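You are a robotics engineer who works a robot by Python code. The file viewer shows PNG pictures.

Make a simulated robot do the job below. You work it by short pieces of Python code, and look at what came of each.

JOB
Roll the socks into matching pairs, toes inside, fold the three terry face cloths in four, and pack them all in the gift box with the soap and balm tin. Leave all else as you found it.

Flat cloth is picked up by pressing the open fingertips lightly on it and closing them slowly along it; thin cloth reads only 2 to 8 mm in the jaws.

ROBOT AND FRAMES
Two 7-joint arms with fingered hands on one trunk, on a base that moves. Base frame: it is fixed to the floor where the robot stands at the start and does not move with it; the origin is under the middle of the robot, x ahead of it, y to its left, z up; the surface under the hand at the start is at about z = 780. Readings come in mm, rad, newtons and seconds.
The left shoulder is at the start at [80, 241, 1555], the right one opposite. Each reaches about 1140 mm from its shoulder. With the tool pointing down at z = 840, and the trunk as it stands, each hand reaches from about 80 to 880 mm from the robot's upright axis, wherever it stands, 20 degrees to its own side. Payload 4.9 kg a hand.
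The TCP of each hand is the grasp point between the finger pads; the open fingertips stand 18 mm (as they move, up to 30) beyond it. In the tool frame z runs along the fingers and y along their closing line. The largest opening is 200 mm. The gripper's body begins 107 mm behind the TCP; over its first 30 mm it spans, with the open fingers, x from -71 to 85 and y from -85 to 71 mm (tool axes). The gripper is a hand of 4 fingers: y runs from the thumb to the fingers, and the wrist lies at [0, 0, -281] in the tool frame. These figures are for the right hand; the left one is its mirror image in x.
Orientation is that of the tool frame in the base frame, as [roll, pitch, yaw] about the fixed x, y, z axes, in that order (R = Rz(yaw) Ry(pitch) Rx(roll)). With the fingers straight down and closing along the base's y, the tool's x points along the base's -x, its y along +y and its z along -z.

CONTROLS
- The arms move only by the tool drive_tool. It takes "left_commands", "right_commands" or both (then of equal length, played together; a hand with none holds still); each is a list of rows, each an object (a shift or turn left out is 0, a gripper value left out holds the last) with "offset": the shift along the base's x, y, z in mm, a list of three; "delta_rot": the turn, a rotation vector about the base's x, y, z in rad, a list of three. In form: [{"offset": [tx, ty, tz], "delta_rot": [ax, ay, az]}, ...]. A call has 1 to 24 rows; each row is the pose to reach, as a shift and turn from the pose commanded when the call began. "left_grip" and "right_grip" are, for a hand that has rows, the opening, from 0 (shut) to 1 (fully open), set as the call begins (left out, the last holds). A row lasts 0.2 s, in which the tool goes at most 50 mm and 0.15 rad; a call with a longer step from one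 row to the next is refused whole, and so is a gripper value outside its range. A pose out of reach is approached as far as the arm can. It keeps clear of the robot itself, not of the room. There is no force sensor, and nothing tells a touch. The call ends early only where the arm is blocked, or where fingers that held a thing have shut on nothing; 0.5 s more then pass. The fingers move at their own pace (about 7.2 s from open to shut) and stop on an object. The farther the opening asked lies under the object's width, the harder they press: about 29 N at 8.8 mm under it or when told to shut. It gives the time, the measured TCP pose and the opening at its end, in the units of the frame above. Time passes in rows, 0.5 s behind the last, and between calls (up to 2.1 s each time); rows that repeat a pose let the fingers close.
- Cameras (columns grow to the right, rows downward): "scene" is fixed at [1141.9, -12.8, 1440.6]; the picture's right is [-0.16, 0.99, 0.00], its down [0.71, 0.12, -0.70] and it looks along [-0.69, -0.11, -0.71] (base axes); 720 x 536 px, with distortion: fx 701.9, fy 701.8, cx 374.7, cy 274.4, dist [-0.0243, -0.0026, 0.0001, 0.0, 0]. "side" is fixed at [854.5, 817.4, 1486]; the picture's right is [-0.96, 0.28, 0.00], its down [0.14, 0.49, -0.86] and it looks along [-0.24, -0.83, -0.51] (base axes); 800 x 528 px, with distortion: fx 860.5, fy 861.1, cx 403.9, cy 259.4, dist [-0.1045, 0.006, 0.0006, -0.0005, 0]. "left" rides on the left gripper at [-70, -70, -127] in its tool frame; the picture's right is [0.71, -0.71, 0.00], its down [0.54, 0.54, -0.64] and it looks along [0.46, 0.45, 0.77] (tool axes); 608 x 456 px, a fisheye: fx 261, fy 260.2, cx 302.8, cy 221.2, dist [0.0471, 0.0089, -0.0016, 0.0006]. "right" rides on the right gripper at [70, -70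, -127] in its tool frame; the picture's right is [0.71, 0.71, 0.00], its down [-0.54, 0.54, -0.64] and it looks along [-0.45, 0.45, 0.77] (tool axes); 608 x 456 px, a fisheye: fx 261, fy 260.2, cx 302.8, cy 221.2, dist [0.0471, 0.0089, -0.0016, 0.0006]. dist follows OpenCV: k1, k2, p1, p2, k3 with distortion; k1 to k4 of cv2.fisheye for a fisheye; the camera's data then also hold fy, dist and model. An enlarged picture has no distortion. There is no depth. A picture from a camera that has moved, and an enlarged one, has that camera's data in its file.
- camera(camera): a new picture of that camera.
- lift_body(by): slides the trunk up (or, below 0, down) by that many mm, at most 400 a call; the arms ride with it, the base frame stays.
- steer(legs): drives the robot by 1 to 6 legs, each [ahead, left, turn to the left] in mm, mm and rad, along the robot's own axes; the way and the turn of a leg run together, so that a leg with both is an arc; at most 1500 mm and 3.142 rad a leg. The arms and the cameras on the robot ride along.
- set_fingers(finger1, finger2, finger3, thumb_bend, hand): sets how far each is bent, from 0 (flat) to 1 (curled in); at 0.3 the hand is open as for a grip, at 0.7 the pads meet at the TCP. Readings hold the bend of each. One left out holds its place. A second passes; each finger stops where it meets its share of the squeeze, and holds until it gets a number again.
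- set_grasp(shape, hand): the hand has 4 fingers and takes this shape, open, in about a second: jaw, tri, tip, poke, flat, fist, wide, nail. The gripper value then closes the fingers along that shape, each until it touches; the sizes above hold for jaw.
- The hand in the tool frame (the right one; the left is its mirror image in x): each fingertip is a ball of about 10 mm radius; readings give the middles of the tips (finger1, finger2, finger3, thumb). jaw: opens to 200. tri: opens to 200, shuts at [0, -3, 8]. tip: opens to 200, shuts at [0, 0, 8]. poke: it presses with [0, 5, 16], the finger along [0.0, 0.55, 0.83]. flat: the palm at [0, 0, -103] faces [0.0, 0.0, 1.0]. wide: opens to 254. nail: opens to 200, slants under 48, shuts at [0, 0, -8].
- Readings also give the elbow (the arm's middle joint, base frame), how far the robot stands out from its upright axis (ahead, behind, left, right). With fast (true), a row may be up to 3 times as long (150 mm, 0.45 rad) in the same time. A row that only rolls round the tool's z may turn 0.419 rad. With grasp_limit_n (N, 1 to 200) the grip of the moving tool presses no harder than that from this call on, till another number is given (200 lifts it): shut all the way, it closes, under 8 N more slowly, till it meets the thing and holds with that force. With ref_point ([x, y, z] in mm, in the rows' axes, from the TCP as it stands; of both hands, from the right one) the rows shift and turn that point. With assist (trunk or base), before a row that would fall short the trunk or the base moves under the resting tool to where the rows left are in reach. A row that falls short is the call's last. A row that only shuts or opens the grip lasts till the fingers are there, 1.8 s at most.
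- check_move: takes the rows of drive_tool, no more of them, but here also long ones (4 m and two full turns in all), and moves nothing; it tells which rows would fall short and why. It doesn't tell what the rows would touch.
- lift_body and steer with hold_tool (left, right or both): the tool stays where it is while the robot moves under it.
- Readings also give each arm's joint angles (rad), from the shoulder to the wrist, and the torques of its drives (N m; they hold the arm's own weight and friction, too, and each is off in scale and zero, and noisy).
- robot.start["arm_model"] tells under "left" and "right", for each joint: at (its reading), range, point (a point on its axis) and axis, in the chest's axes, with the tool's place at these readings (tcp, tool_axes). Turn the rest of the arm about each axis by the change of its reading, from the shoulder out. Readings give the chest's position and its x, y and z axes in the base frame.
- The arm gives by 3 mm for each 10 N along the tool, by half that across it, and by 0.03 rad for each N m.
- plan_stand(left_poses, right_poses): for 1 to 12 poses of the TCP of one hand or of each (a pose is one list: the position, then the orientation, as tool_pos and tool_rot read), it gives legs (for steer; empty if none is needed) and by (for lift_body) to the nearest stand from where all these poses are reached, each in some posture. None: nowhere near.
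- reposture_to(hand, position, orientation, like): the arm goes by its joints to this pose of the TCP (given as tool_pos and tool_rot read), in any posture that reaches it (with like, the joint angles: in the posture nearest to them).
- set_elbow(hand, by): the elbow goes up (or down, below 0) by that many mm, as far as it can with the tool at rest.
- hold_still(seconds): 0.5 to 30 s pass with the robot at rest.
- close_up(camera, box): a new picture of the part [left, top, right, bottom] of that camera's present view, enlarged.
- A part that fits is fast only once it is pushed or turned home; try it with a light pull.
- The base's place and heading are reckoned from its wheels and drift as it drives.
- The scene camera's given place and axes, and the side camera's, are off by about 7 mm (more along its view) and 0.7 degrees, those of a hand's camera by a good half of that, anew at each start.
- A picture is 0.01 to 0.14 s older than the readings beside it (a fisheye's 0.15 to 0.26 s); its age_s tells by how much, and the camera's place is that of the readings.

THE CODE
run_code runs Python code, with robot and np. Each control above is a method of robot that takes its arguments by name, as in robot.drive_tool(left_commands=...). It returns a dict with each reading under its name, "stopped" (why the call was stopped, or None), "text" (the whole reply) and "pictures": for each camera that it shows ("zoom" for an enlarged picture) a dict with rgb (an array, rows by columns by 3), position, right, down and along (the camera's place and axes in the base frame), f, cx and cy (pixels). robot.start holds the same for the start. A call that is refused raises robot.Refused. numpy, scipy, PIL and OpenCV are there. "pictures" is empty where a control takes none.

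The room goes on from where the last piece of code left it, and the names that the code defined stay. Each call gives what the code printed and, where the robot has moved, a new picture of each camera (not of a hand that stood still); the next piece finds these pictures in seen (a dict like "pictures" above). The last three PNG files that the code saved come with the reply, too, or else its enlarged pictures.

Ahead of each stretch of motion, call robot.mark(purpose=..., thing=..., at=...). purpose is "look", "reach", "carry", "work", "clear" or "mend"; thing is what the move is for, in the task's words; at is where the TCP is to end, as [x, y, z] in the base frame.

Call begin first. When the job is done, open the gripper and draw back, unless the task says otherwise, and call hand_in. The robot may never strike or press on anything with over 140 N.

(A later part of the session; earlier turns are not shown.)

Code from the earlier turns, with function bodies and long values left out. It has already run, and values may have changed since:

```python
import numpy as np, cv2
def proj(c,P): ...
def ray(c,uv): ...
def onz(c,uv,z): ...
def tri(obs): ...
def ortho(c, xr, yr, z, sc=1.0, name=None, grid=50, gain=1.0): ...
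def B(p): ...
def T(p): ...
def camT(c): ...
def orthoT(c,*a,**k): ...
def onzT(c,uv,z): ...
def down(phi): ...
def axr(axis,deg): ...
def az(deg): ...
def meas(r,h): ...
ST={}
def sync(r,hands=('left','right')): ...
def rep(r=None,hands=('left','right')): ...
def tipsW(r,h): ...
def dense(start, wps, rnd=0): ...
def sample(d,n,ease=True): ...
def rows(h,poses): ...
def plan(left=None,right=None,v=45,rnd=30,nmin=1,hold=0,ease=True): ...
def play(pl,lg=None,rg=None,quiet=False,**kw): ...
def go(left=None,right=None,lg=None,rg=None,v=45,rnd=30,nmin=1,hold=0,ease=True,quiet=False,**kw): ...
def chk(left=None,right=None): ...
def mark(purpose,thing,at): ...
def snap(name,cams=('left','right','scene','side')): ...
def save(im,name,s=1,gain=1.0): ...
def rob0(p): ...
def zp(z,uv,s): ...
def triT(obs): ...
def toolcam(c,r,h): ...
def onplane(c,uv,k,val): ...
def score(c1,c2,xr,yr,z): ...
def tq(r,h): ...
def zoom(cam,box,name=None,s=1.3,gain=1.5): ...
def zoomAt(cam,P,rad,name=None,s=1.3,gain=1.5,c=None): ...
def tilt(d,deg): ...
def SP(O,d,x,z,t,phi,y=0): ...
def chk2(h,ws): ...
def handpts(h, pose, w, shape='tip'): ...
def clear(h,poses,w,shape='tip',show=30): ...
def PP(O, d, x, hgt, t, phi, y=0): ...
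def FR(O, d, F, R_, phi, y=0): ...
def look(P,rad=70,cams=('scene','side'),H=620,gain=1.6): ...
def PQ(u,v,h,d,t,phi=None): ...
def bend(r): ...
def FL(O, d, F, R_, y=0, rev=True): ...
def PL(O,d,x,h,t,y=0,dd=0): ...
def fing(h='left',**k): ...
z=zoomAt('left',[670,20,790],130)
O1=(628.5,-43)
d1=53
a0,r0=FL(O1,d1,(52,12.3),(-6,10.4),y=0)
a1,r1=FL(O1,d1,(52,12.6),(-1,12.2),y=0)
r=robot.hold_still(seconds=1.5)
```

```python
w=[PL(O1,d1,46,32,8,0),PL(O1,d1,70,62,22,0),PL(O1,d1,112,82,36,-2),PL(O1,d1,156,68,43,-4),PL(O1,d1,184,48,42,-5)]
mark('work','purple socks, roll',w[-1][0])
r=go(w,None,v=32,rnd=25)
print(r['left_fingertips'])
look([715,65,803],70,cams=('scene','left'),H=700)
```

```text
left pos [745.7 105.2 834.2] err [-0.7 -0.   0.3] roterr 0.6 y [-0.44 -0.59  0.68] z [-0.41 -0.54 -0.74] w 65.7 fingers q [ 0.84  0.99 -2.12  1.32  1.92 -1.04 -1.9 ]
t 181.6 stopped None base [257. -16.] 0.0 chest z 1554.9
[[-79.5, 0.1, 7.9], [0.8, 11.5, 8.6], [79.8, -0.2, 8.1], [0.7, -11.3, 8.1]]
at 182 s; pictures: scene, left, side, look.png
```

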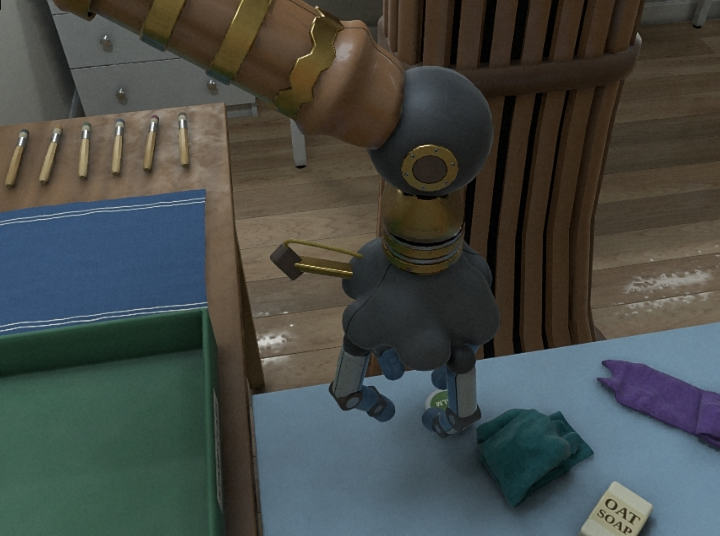

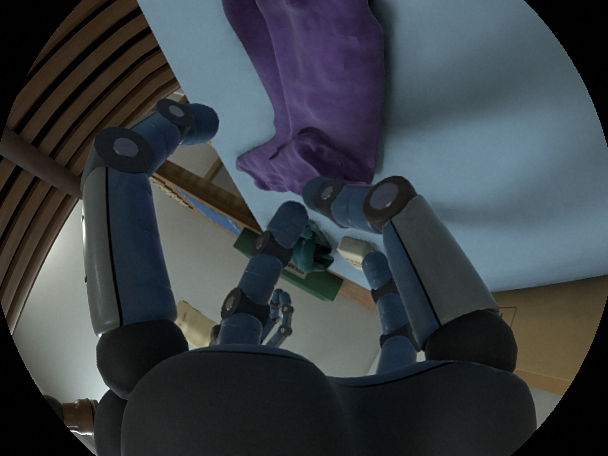

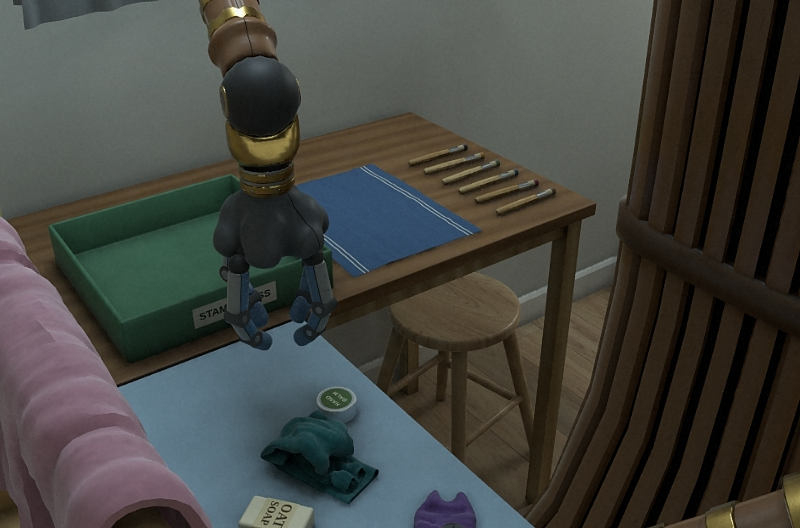

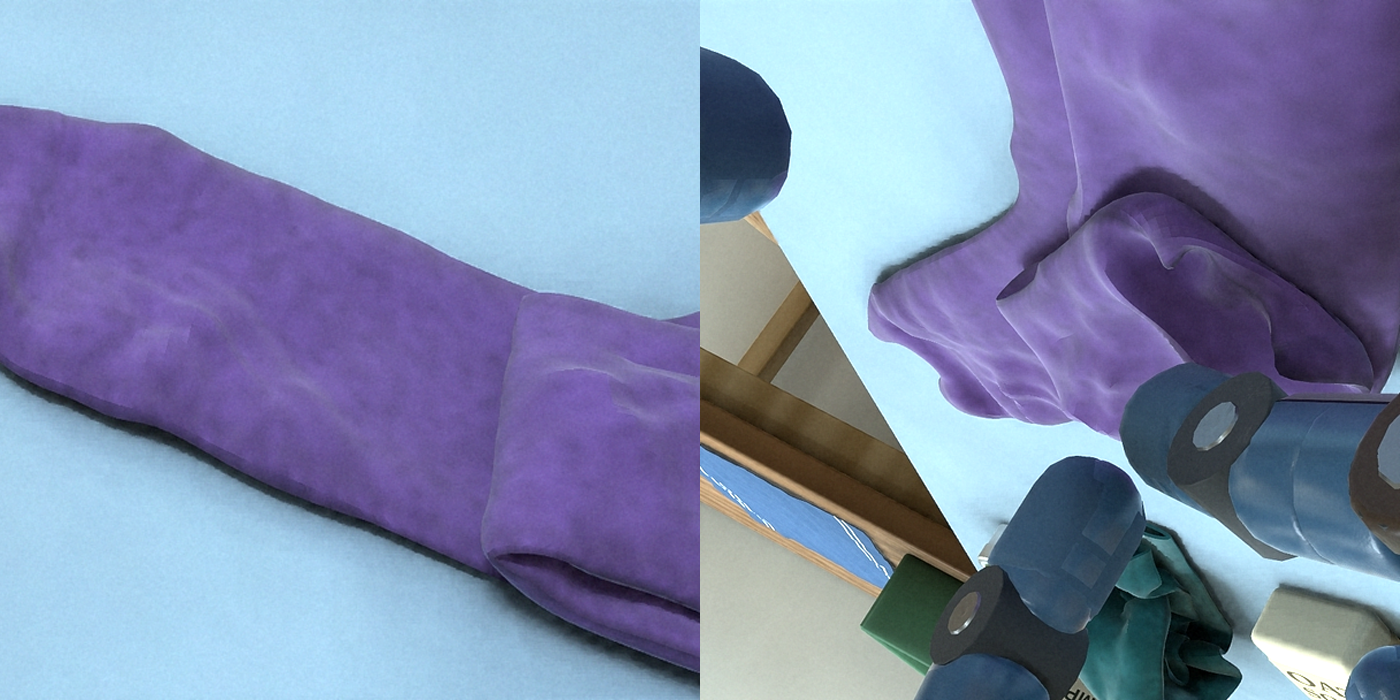

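```python
def PLr(O,d,x,h,t,y=0,dd=0,roll=0):
    p,R=PL(O,d,x,h,t,y,dd); c=p+R.apply([0,0,8.]); R=axr(R.apply([0,1,0]),roll)*R
    return (c-R.apply([0,0,8.]),R)
def FRl(O,d,F,R_,y=0,roll=0):
    F=np.array(F,float); R_=np.array(R_,float); c=(F+R_)/2; e=F-R_
    return PLr(O,d,c[0],c[1],np.degrees(np.arctan2(-e[1],e[0])),y,0,roll), np.linalg.norm(e)-20
for ro in (12,-12):
    a0,w0=FRl(O1,d1,(48,12.5),(-6,10.3),roll=ro); C,Rr,K=handpts('left',a0,w0); print(ro,[C[K==k][-1].round(0) for k in range(4)])
mark('mend','purple socks, lower toe',[645,-20,802])
r=go([PL(O1,d1,170,85,22,-2),PL(O1,d1,110,115,0,0)],None,v=45,rnd=25,quiet=True)
r=robot.set_grasp(shape='tip',hand='left'); ST['r']=r; rep(r,('left',))
z=zoomAt('left',[670,20,790],130)
orthoT(z,(590,790),(-90,170),784,3.5,'a.png',25,1.7)
```

```text
12 [array([ 750., -111.,  842.]), array([625., -48., 790.]), array([524.,  63., 782.]), array([657.,  -5., 792.])]
-12 [array([ 759., -114.,  782.]), array([625., -48., 790.]), array([529.,  55., 842.]), array([657.,  -5., 792.])]
left pos [694.6  44.2 903.8] err [-0.1 -0.6  0.8] roterr 0.2 y [-0.6 -0.8  0. ] z [-0. -0. -1.] w 189.1 tip q [ 0.54  1.25 -2.27  1.98  0.93 -1.12 -0.5 ]
t 184.5 stopped None base [257. -16.] 0.0 chest z 1554.4
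at 185 s; pictures: scene, left, side, a.png
```

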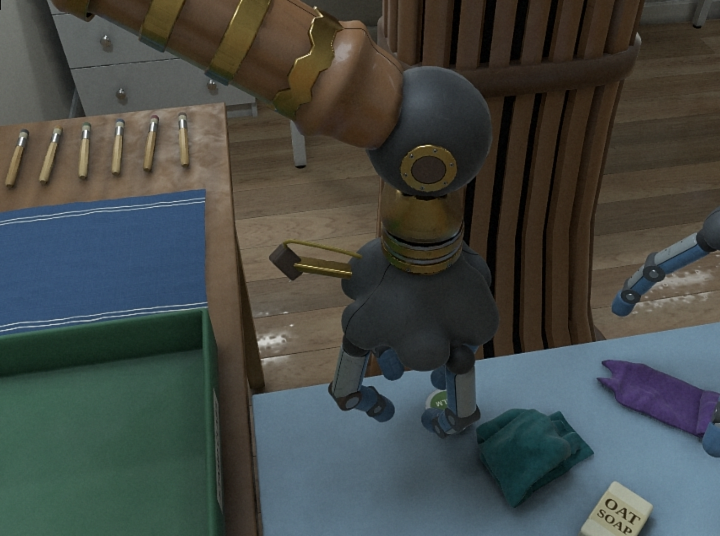

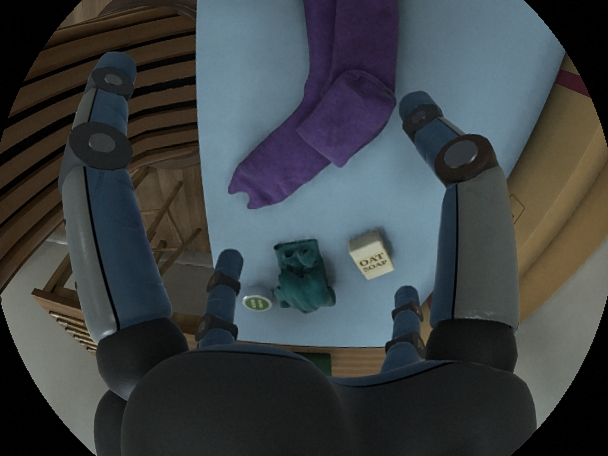

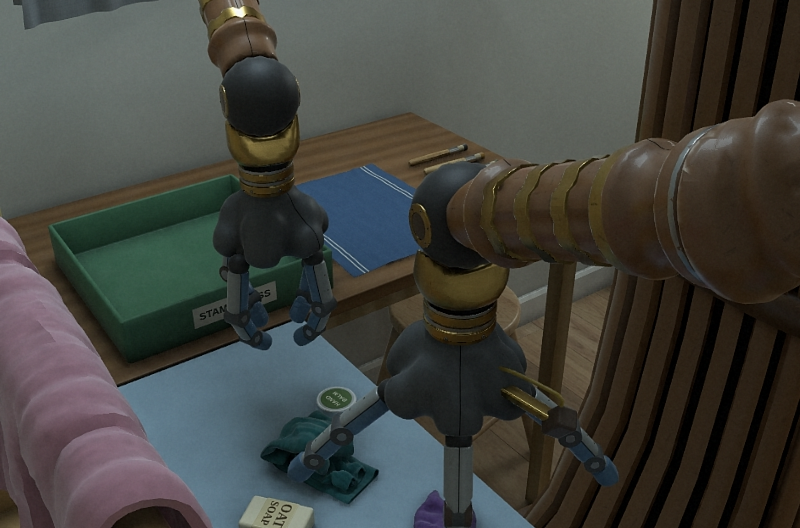

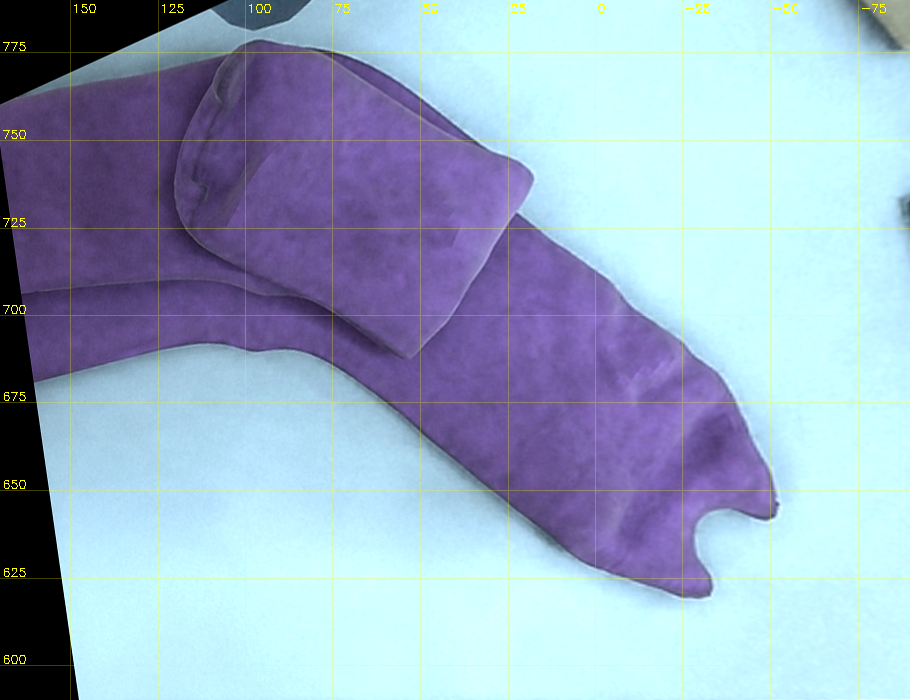

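```python
O1=(631,-42); d1=53
a0,w0=FRl(O1,d1,(48,12.5),(-5,10.3),roll=13); a1,w1=FRl(O1,d1,(48,13),(26,11.5),roll=13)
up=(a0[0]+[4,6,45],a0[1])
pl=plan([up],None,nmin=22,rnd=0); clear('left',pl['left'],np.linspace(200,70,22)); clear('left',[a0,a1],[w0,0])
r=play(pl,lg=w0/200,quiet=True,grasp_limit_n=10)
r=go([a0],None,nmin=6)
r=go([a1],None,lg=0,nmin=6,hold=2,ease=False,rnd=0)
print(r['left_fingertips'])
look([655,-12,795],50,cams=('scene','right','left'))
```

```text
clear {}
clear {'soap': (29.7, 1, 0), 'table': (-0.2, 0, 1)}
left pos [641.7 -25.2 800.3] err [-0.6 -1.2  1.1] roterr 0.4 y [-0.6  -0.8  -0.04] z [ 0.2  -0.11 -0.97] w 33.3 tip q [ 0.48  0.97 -2.39  1.86  0.41 -1.11 -0.25]
t 191.2 stopped None base [257. -16.] 0.0 chest z 1554.5
left pos [650.3 -13.2 802.2] err [-1.2 -1.4  2.2] roterr 0.5 y [-0.6  -0.79 -0.06] z [ 0.21 -0.09 -0.97] w 0.0 tip q [ 0.49  0.99 -2.4   1.86  0.41 -1.12 -0.26]
t 193.2 stopped None base [256. -16.] 0.0 chest z 1554.5
[[-139.7, 0.5, -8.1], [0.7, 9.8, 9.9], [139.9, -0.5, -5.9], [-0.1, -7.8, 10.8]]
at 193 s; pictures: scene, left, side, look.png
```

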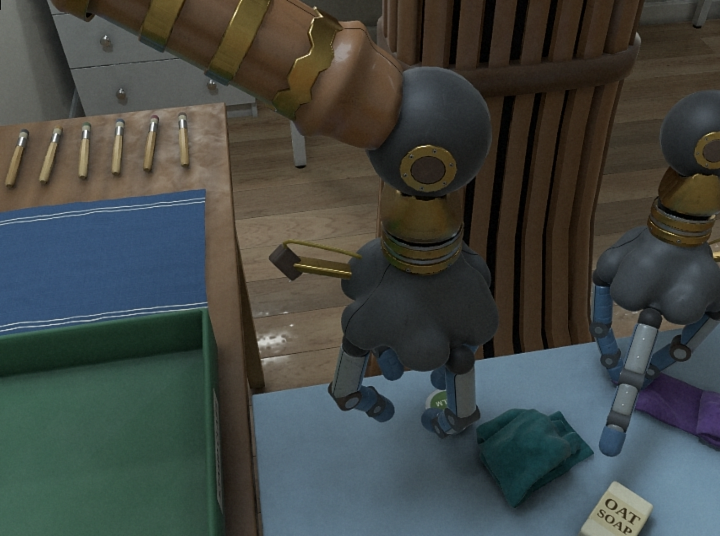

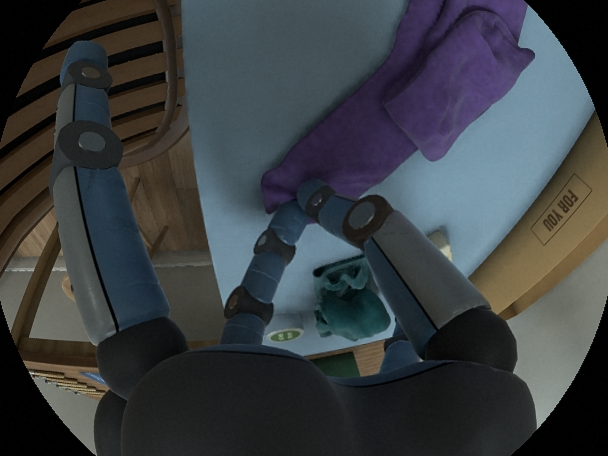

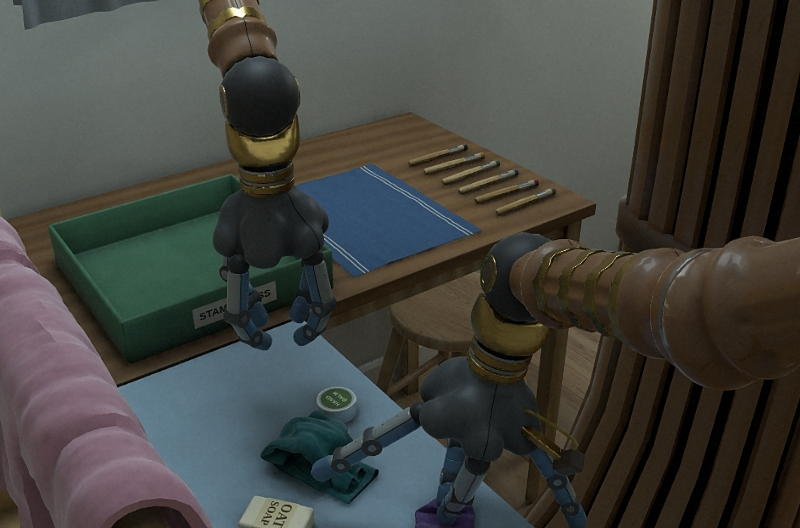

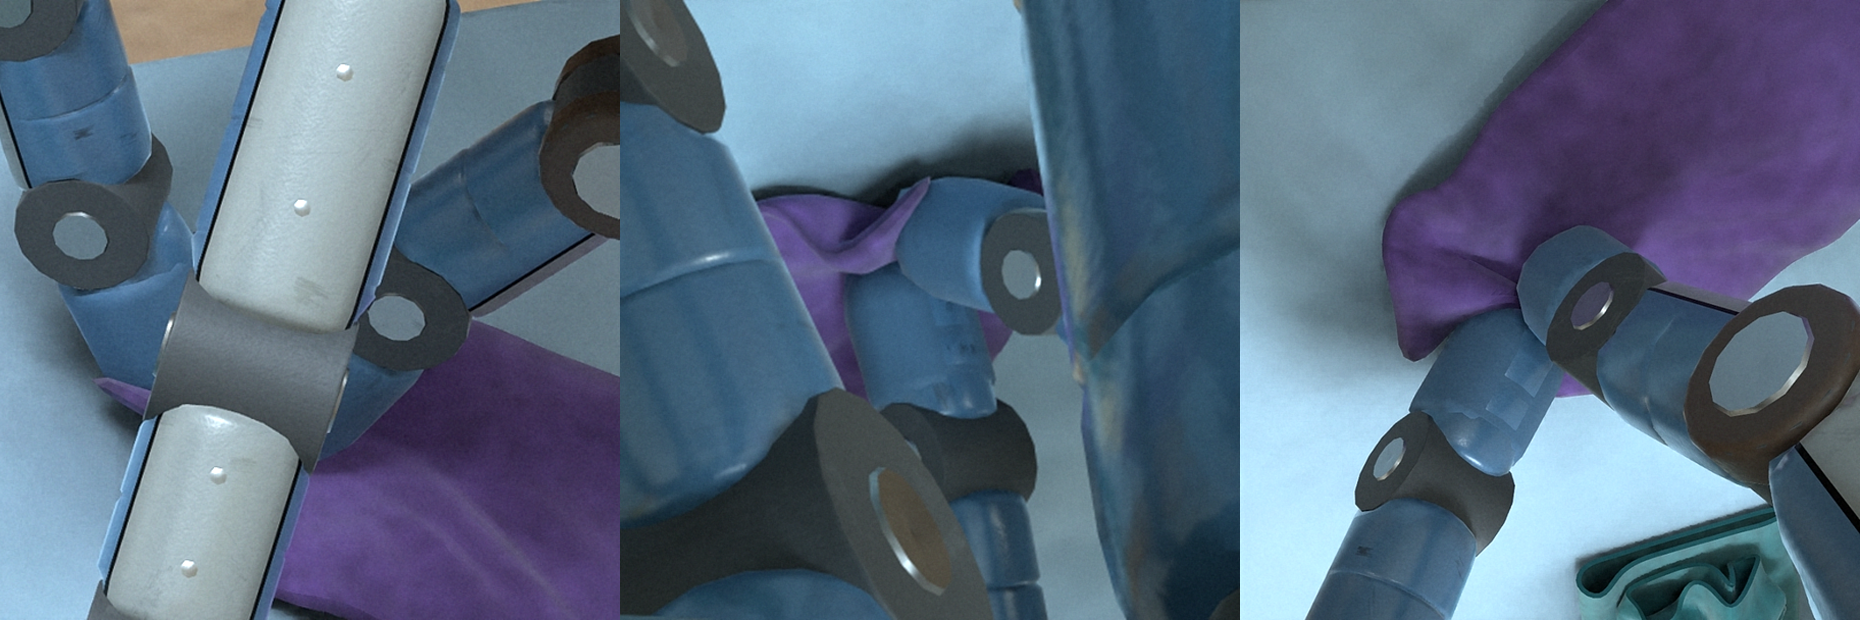

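```python
w=[PLr(O1,d1,42,32,8,0,0,11),PLr(O1,d1,66,60,22,0,0,6),PLr(O1,d1,108,78,36,-2,0,0)]
mark('work','purple socks, roll',PL(O1,d1,180,48,42,-5)[0])
pl=plan(w,None,v=30,rnd=25); clear('left',pl['left'],0)
r=play(pl)
print(r['left_fingertips'])
look([690,40,830],60,cams=('scene','left'),H=700)
```

```text
clear {'table': (6.2, 0, 1)}
left pos [700.4  46.  864.6] err [-0.1 -0.8  0.1] roterr 0.4 y [-0.48 -0.64  0.59] z [-0.35 -0.47 -0.81] w 0.0 tip q [ 0.75  1.15 -2.28  1.62  1.81 -0.76 -1.55]
t 195.5 stopped None base [257. -16.] 0.0 chest z 1554.6
[[-141.5, 0.3, -9.2], [0.5, 6.3, 7.7], [140.9, 0.7, -8.6], [0.8, -8.7, 9.2]]
at 196 s; pictures: scene, left, side, look.png
```

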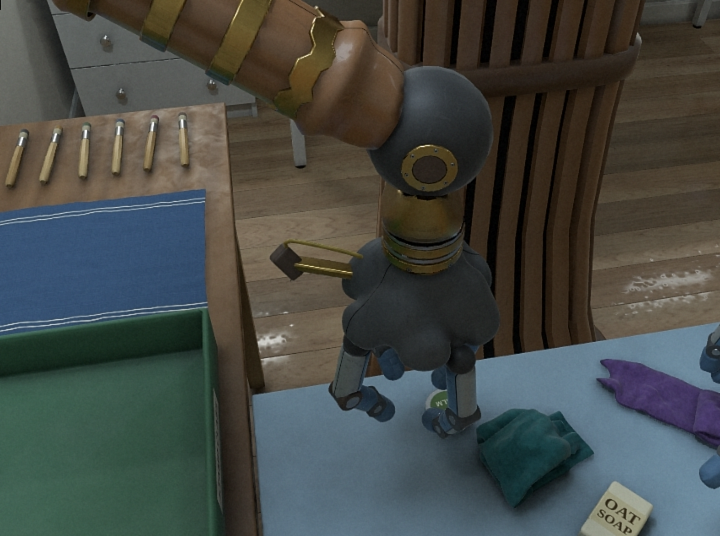

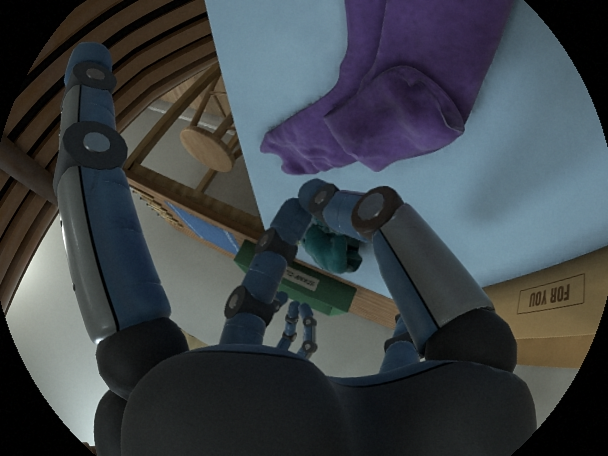

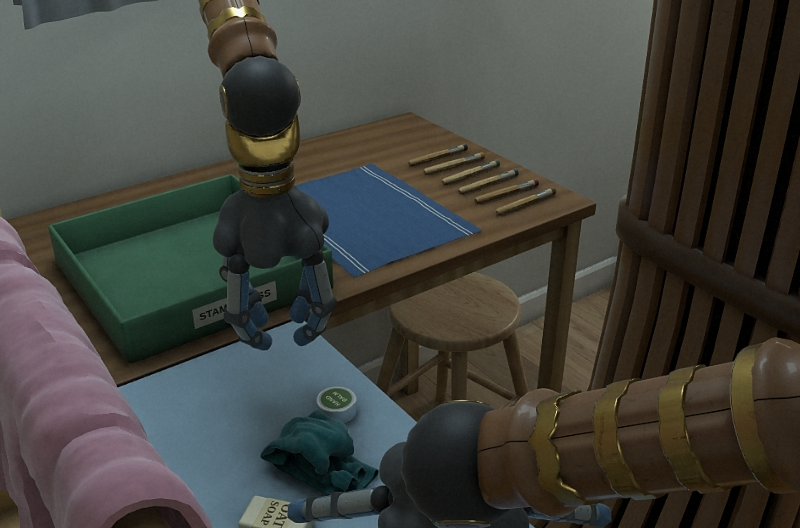

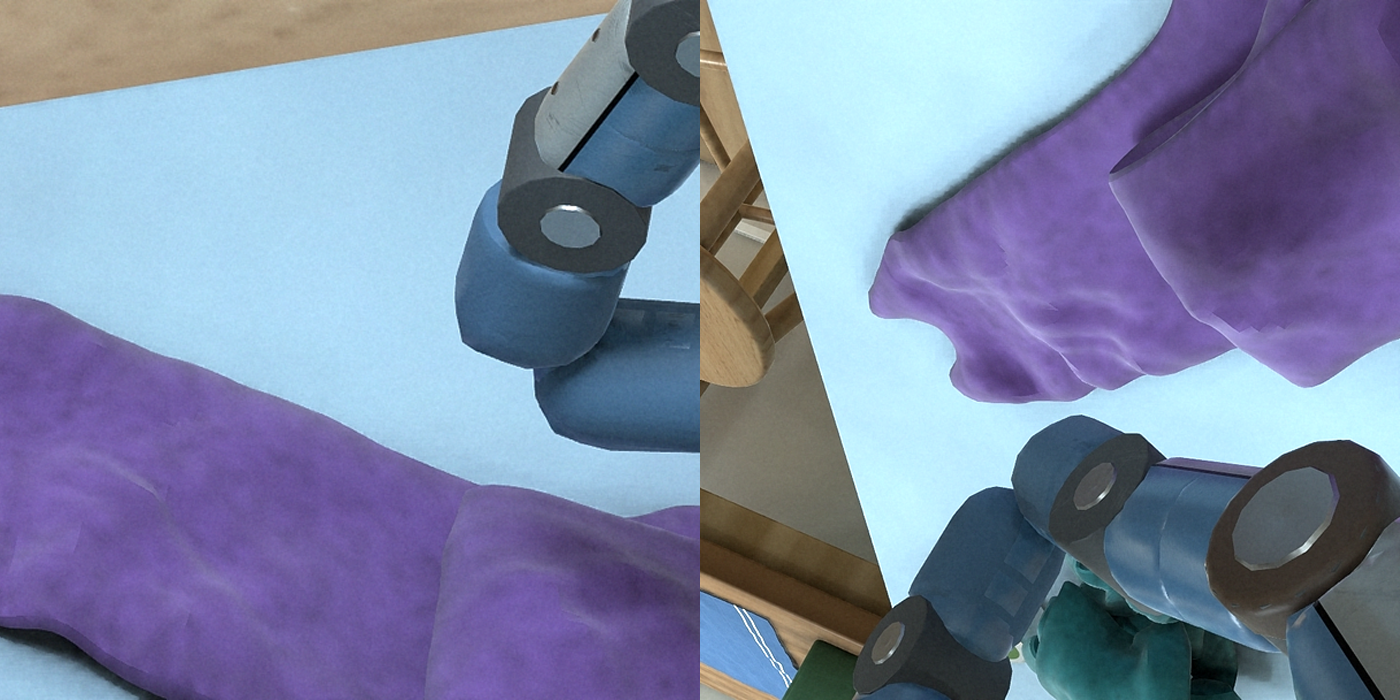

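```python
mark('mend','purple socks, lower toe',[657,-7,801])
a0,w0=FRl(O1,d1,(76,11.8),(15,11.4),roll=13); a1,w1=FRl(O1,d1,(70,12.6),(48,12.2),roll=13)
up=(a0[0]+[3,4,35],a0[1])
pl=plan([PLr(O1,d1,70,75,10,0,0,10),up,a0],None,v=28,rnd=20); clear('left',pl['left'],w0)
r=play(pl,lg=w0/200)
r=go([a1],None,lg=0,nmin=7,hold=2,ease=False,rnd=0)
print(r['left_fingertips'])
look([665,5,795],55,cams=('scene','left'),H=700)
```

```text
clear {'soap': (26.8, 10, 0), 'table': (0.9, 10, 1)}
left pos [656.7  -5.5 800.6] err [-0.2 -0.9  1.2] roterr 0.1 y [-0.6  -0.8  -0.01] z [ 0.18 -0.13 -0.97] w 40.3 tip q [ 0.64  0.92 -2.37  1.86  0.41 -1.09 -0.42]
t 198.2 stopped None base [257. -16.] 0.0 chest z 1554.3
left pos [664.    5.3 803.7] err [-1.  -0.8  3.5] roterr 0.3 y [-0.6  -0.8  -0.02] z [ 0.19 -0.13 -0.97] w 0.0 tip q [ 0.65  0.94 -2.38  1.87  0.41 -1.08 -0.43]
t 200.5 stopped None base [256. -16.] 0.0 chest z 1554.3
[[-137.8, 0.5, -7.3], [0.2, 7.6, 11.9], [139.3, 0.2, -6.1], [-0.2, -10.2, 11.5]]
at 200 s; pictures: scene, left, side, look.png
```

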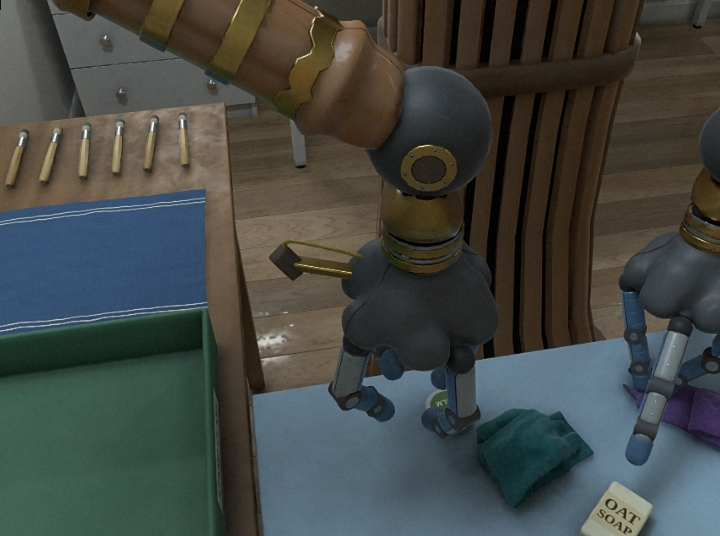

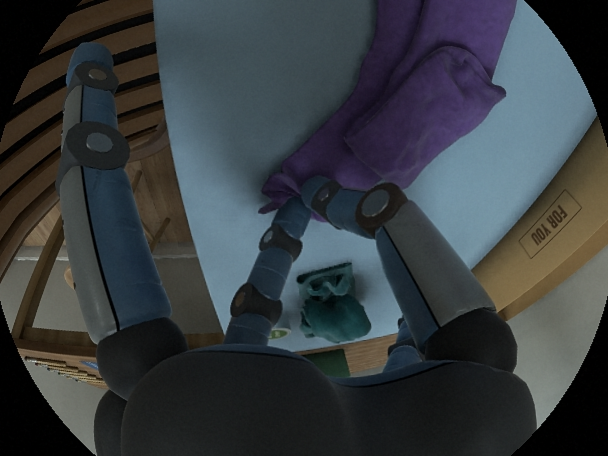

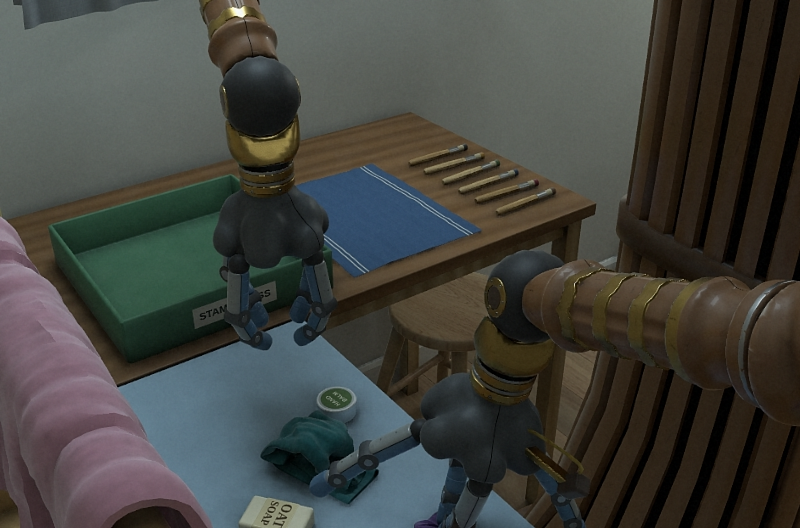

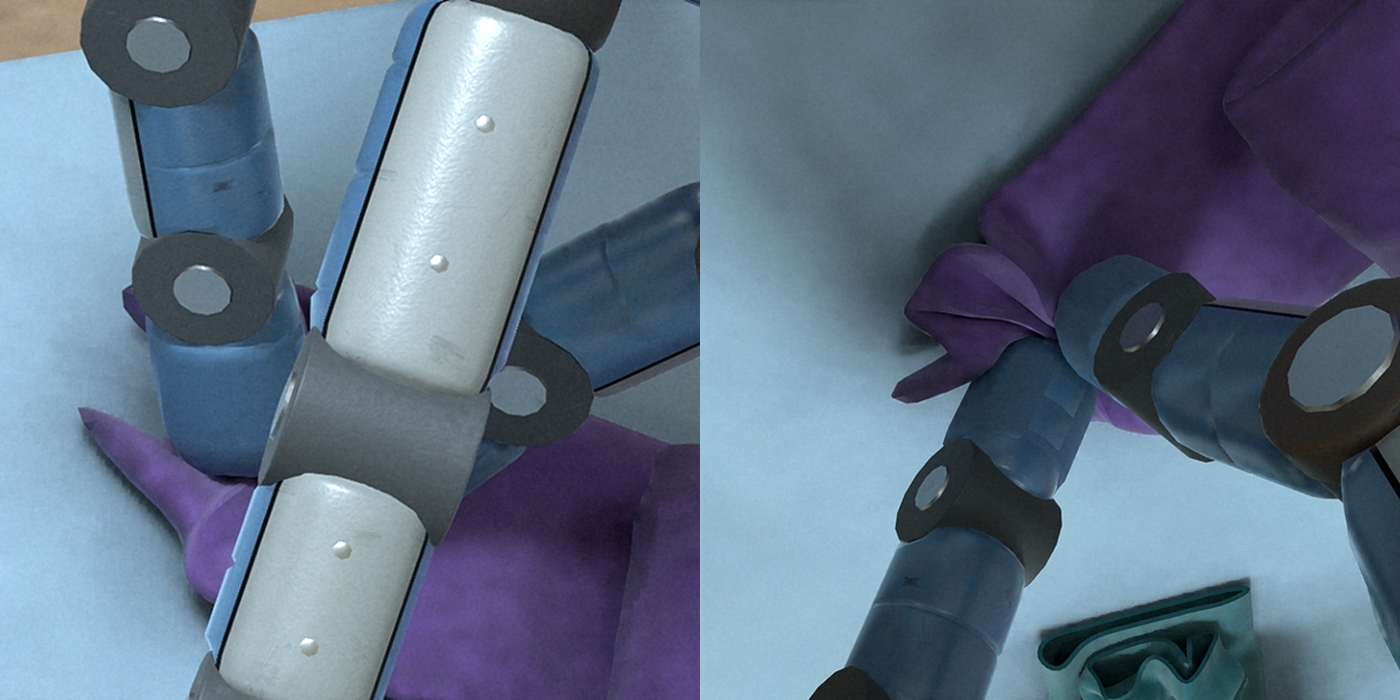

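```python
r=go([PLr(O1,d1,64,40,8,0,0,11)],None,v=14)
print(r['left_fingertips'])
look([668,8,808],55,cams=('scene','left'),H=700)
```

```text
left pos [669.4  10.4 828.2] err [ 0.4 -0.5  0.4] roterr 0.3 y [-0.59 -0.79  0.14] z [ 0.07 -0.23 -0.97] w 0.0 tip q [ 0.7   1.03 -2.36  1.9   0.62 -0.92 -0.53]
t 202.1 stopped None base [257. -16.] 0.0 chest z 1554.2
[[-122.9, -0.1, 2.6], [0.1, 7.7, 11.9], [123.1, 0.6, 2.5], [-0.2, -10.2, 11.5]]
at 202 s; pictures: scene, left, side, look.png
```

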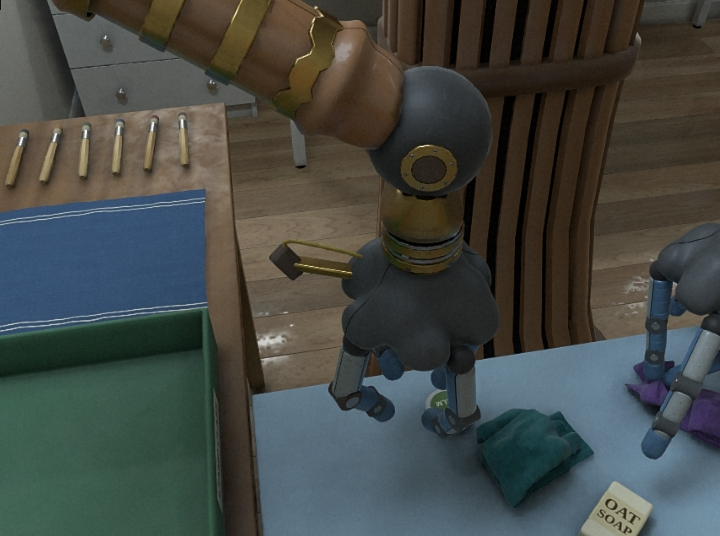

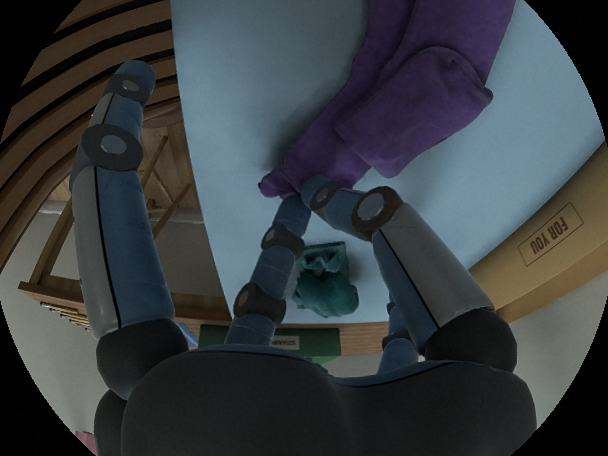

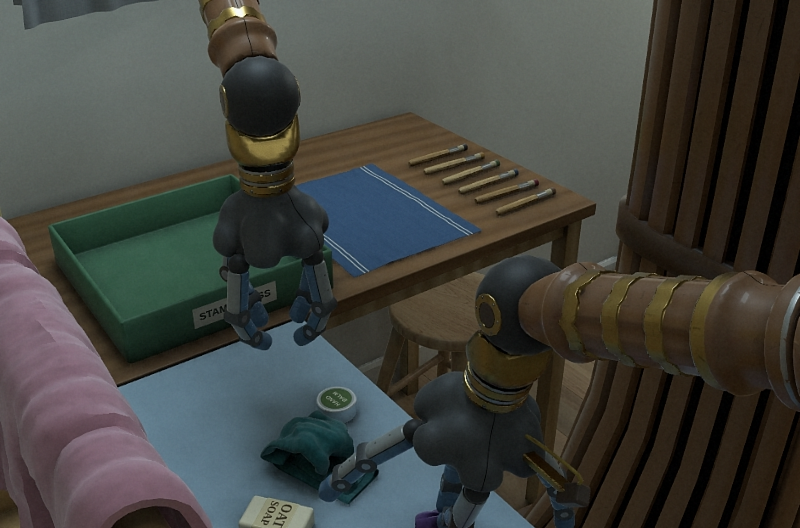

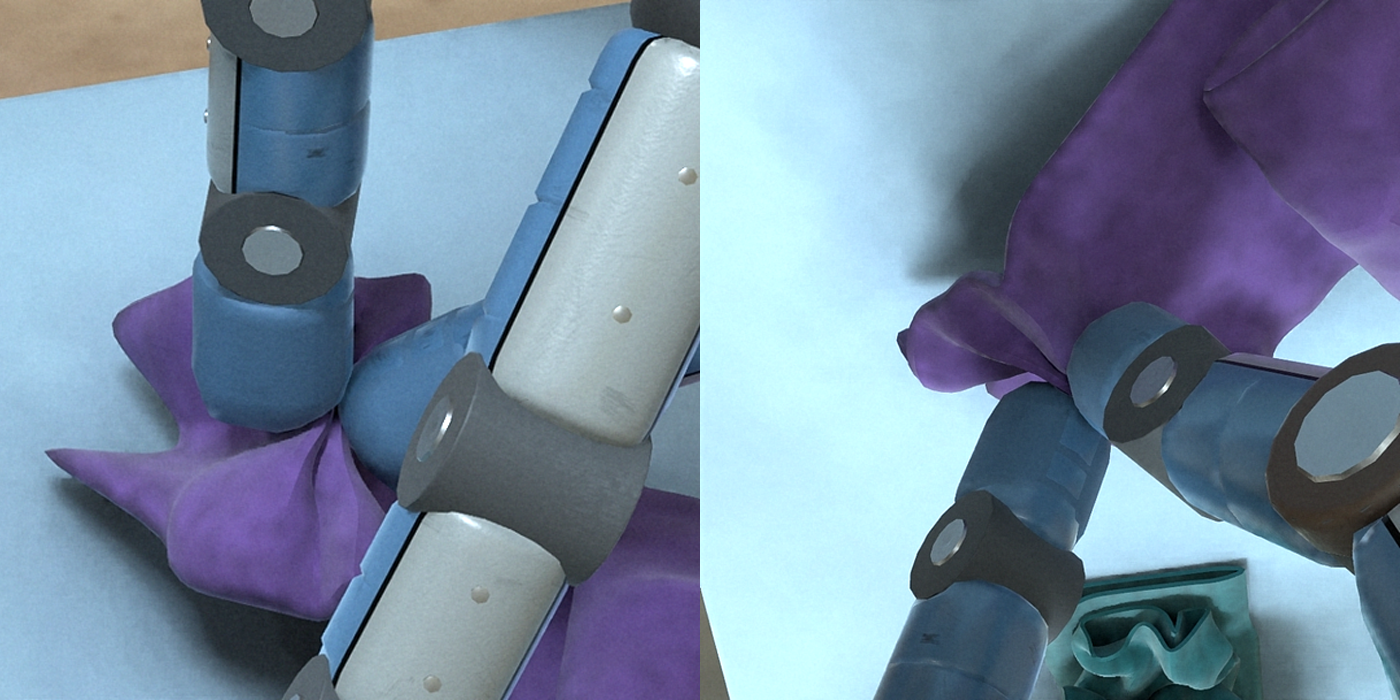

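```python
w=[PLr(O1,d1,84,60,22,0,0,6),PLr(O1,d1,116,72,38,-2,0,0),PL(O1,d1,150,64,47,-4),PL(O1,d1,172,52,48,-5)]
mark('work','purple socks, roll',w[-1][0])
r=go(w,None,v=28,rnd=22)
print(r['left_fingertips'])
look([712,62,812],65,cams=('scene','left'),H=700)
```

```text
left pos [741.6  97.2 837.8] err [-0.4  0.1  0.4] roterr 0.4 y [-0.4  -0.53  0.75] z [-0.45 -0.6  -0.66] w 0.0 tip q [ 0.83  0.96 -2.1   1.24  2.04 -1.1  -2.  ]
t 204.7 stopped None base [257. -16.] 0.0 chest z 1555.7
[[-124.5, 0.7, 3.5], [0.1, 5.6, 11.2], [123.1, 0.6, 2.5], [-0.2, -10.2, 11.5]]
at 205 s; pictures: scene, left, side, look.png
```

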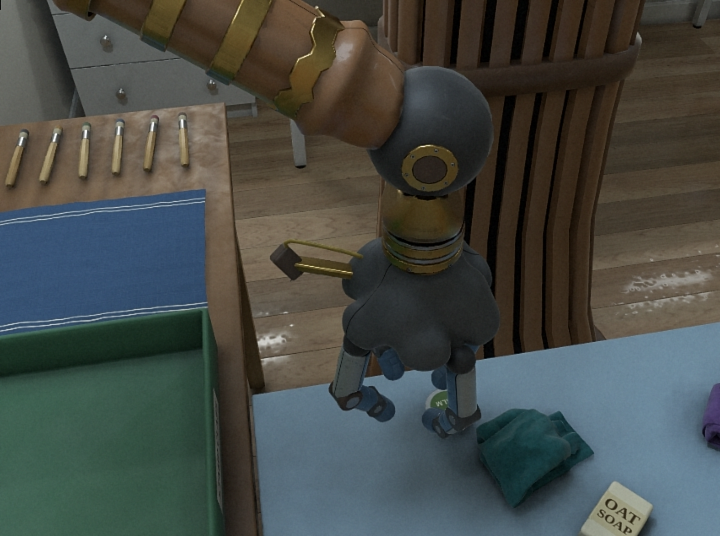

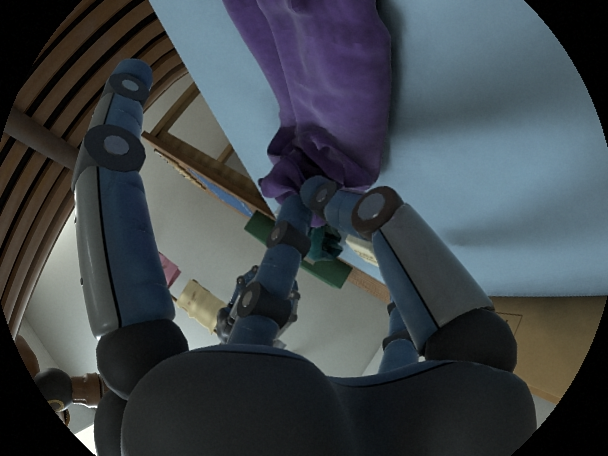

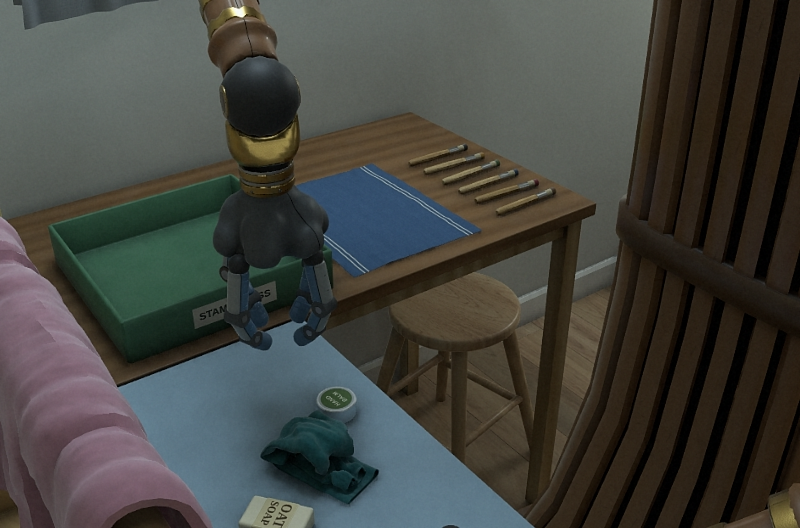

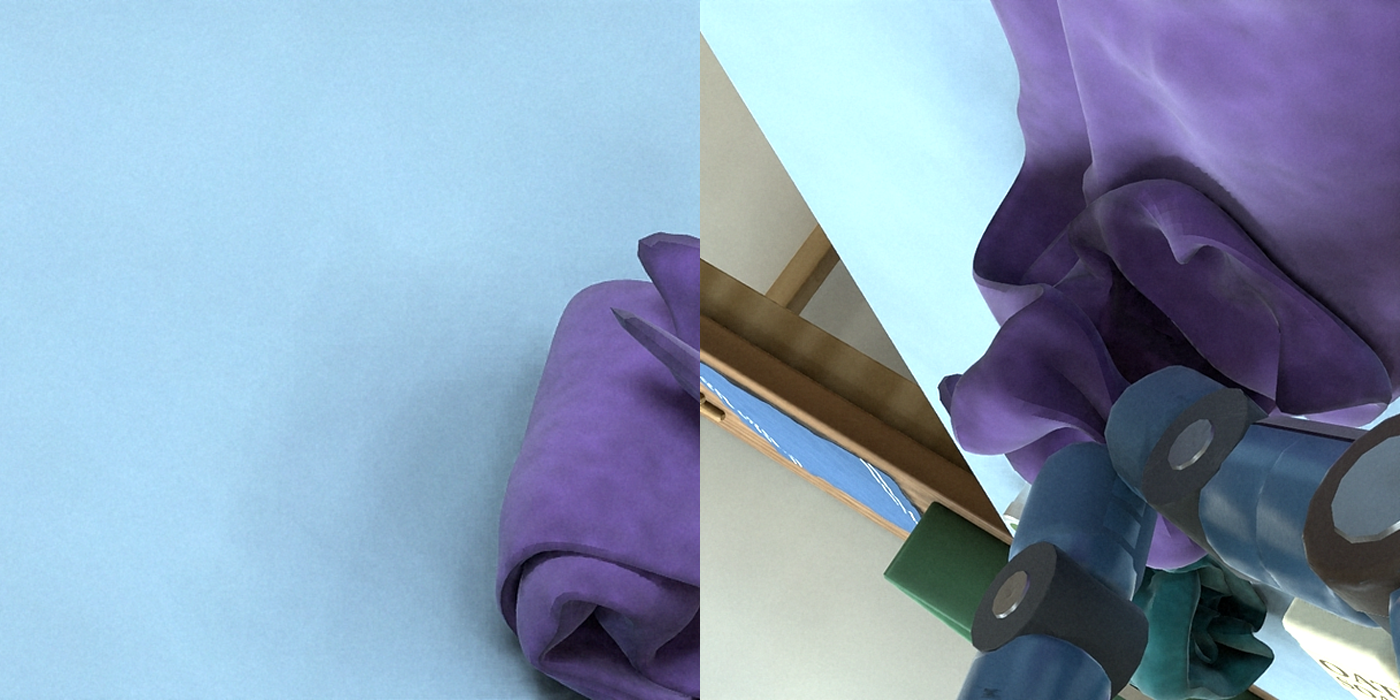

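```python
r=go([PL(O1,d1,177,44,45,-5)],None,nmin=2,quiet=True)
w2=[PL(O1,d1,180,50,45,-5),PL(O1,d1,204,57,42,-5),PL(O1,d1,206,95,20,-5),PL(O1,d1,175,110,-4,-5)]
mark('clear','purple socks, roll',w2[-1][0])
r=play(plan(w2[:2],None,v=6,ease=False,rnd=0),lg=20/200,quiet=True)
r=go(w2[2:],None,lg=40/200,v=42,rnd=25)
look([728,85,805],70,cams=('scene','left'),H=700)
z=zoomAt('left',[720,110,790],130)
orthoT(z,(620,820),(0,260),800,3.5,'a.png',25,1.7)
```

```text
left pos [739.5  93.7 898. ] err [-0.5 -0.6  0. ] roterr 0.3 y [-0.6  -0.8  -0.06] z [ 0.04  0.05 -1.  ] w 41.0 tip q [ 0.56  1.31 -2.31  1.93  0.95 -1.08 -0.56]
t 211.2 stopped None base [256. -16.] 0.0 chest z 1554.6
at 211 s; pictures: scene, left, side, look.png, a.png
```

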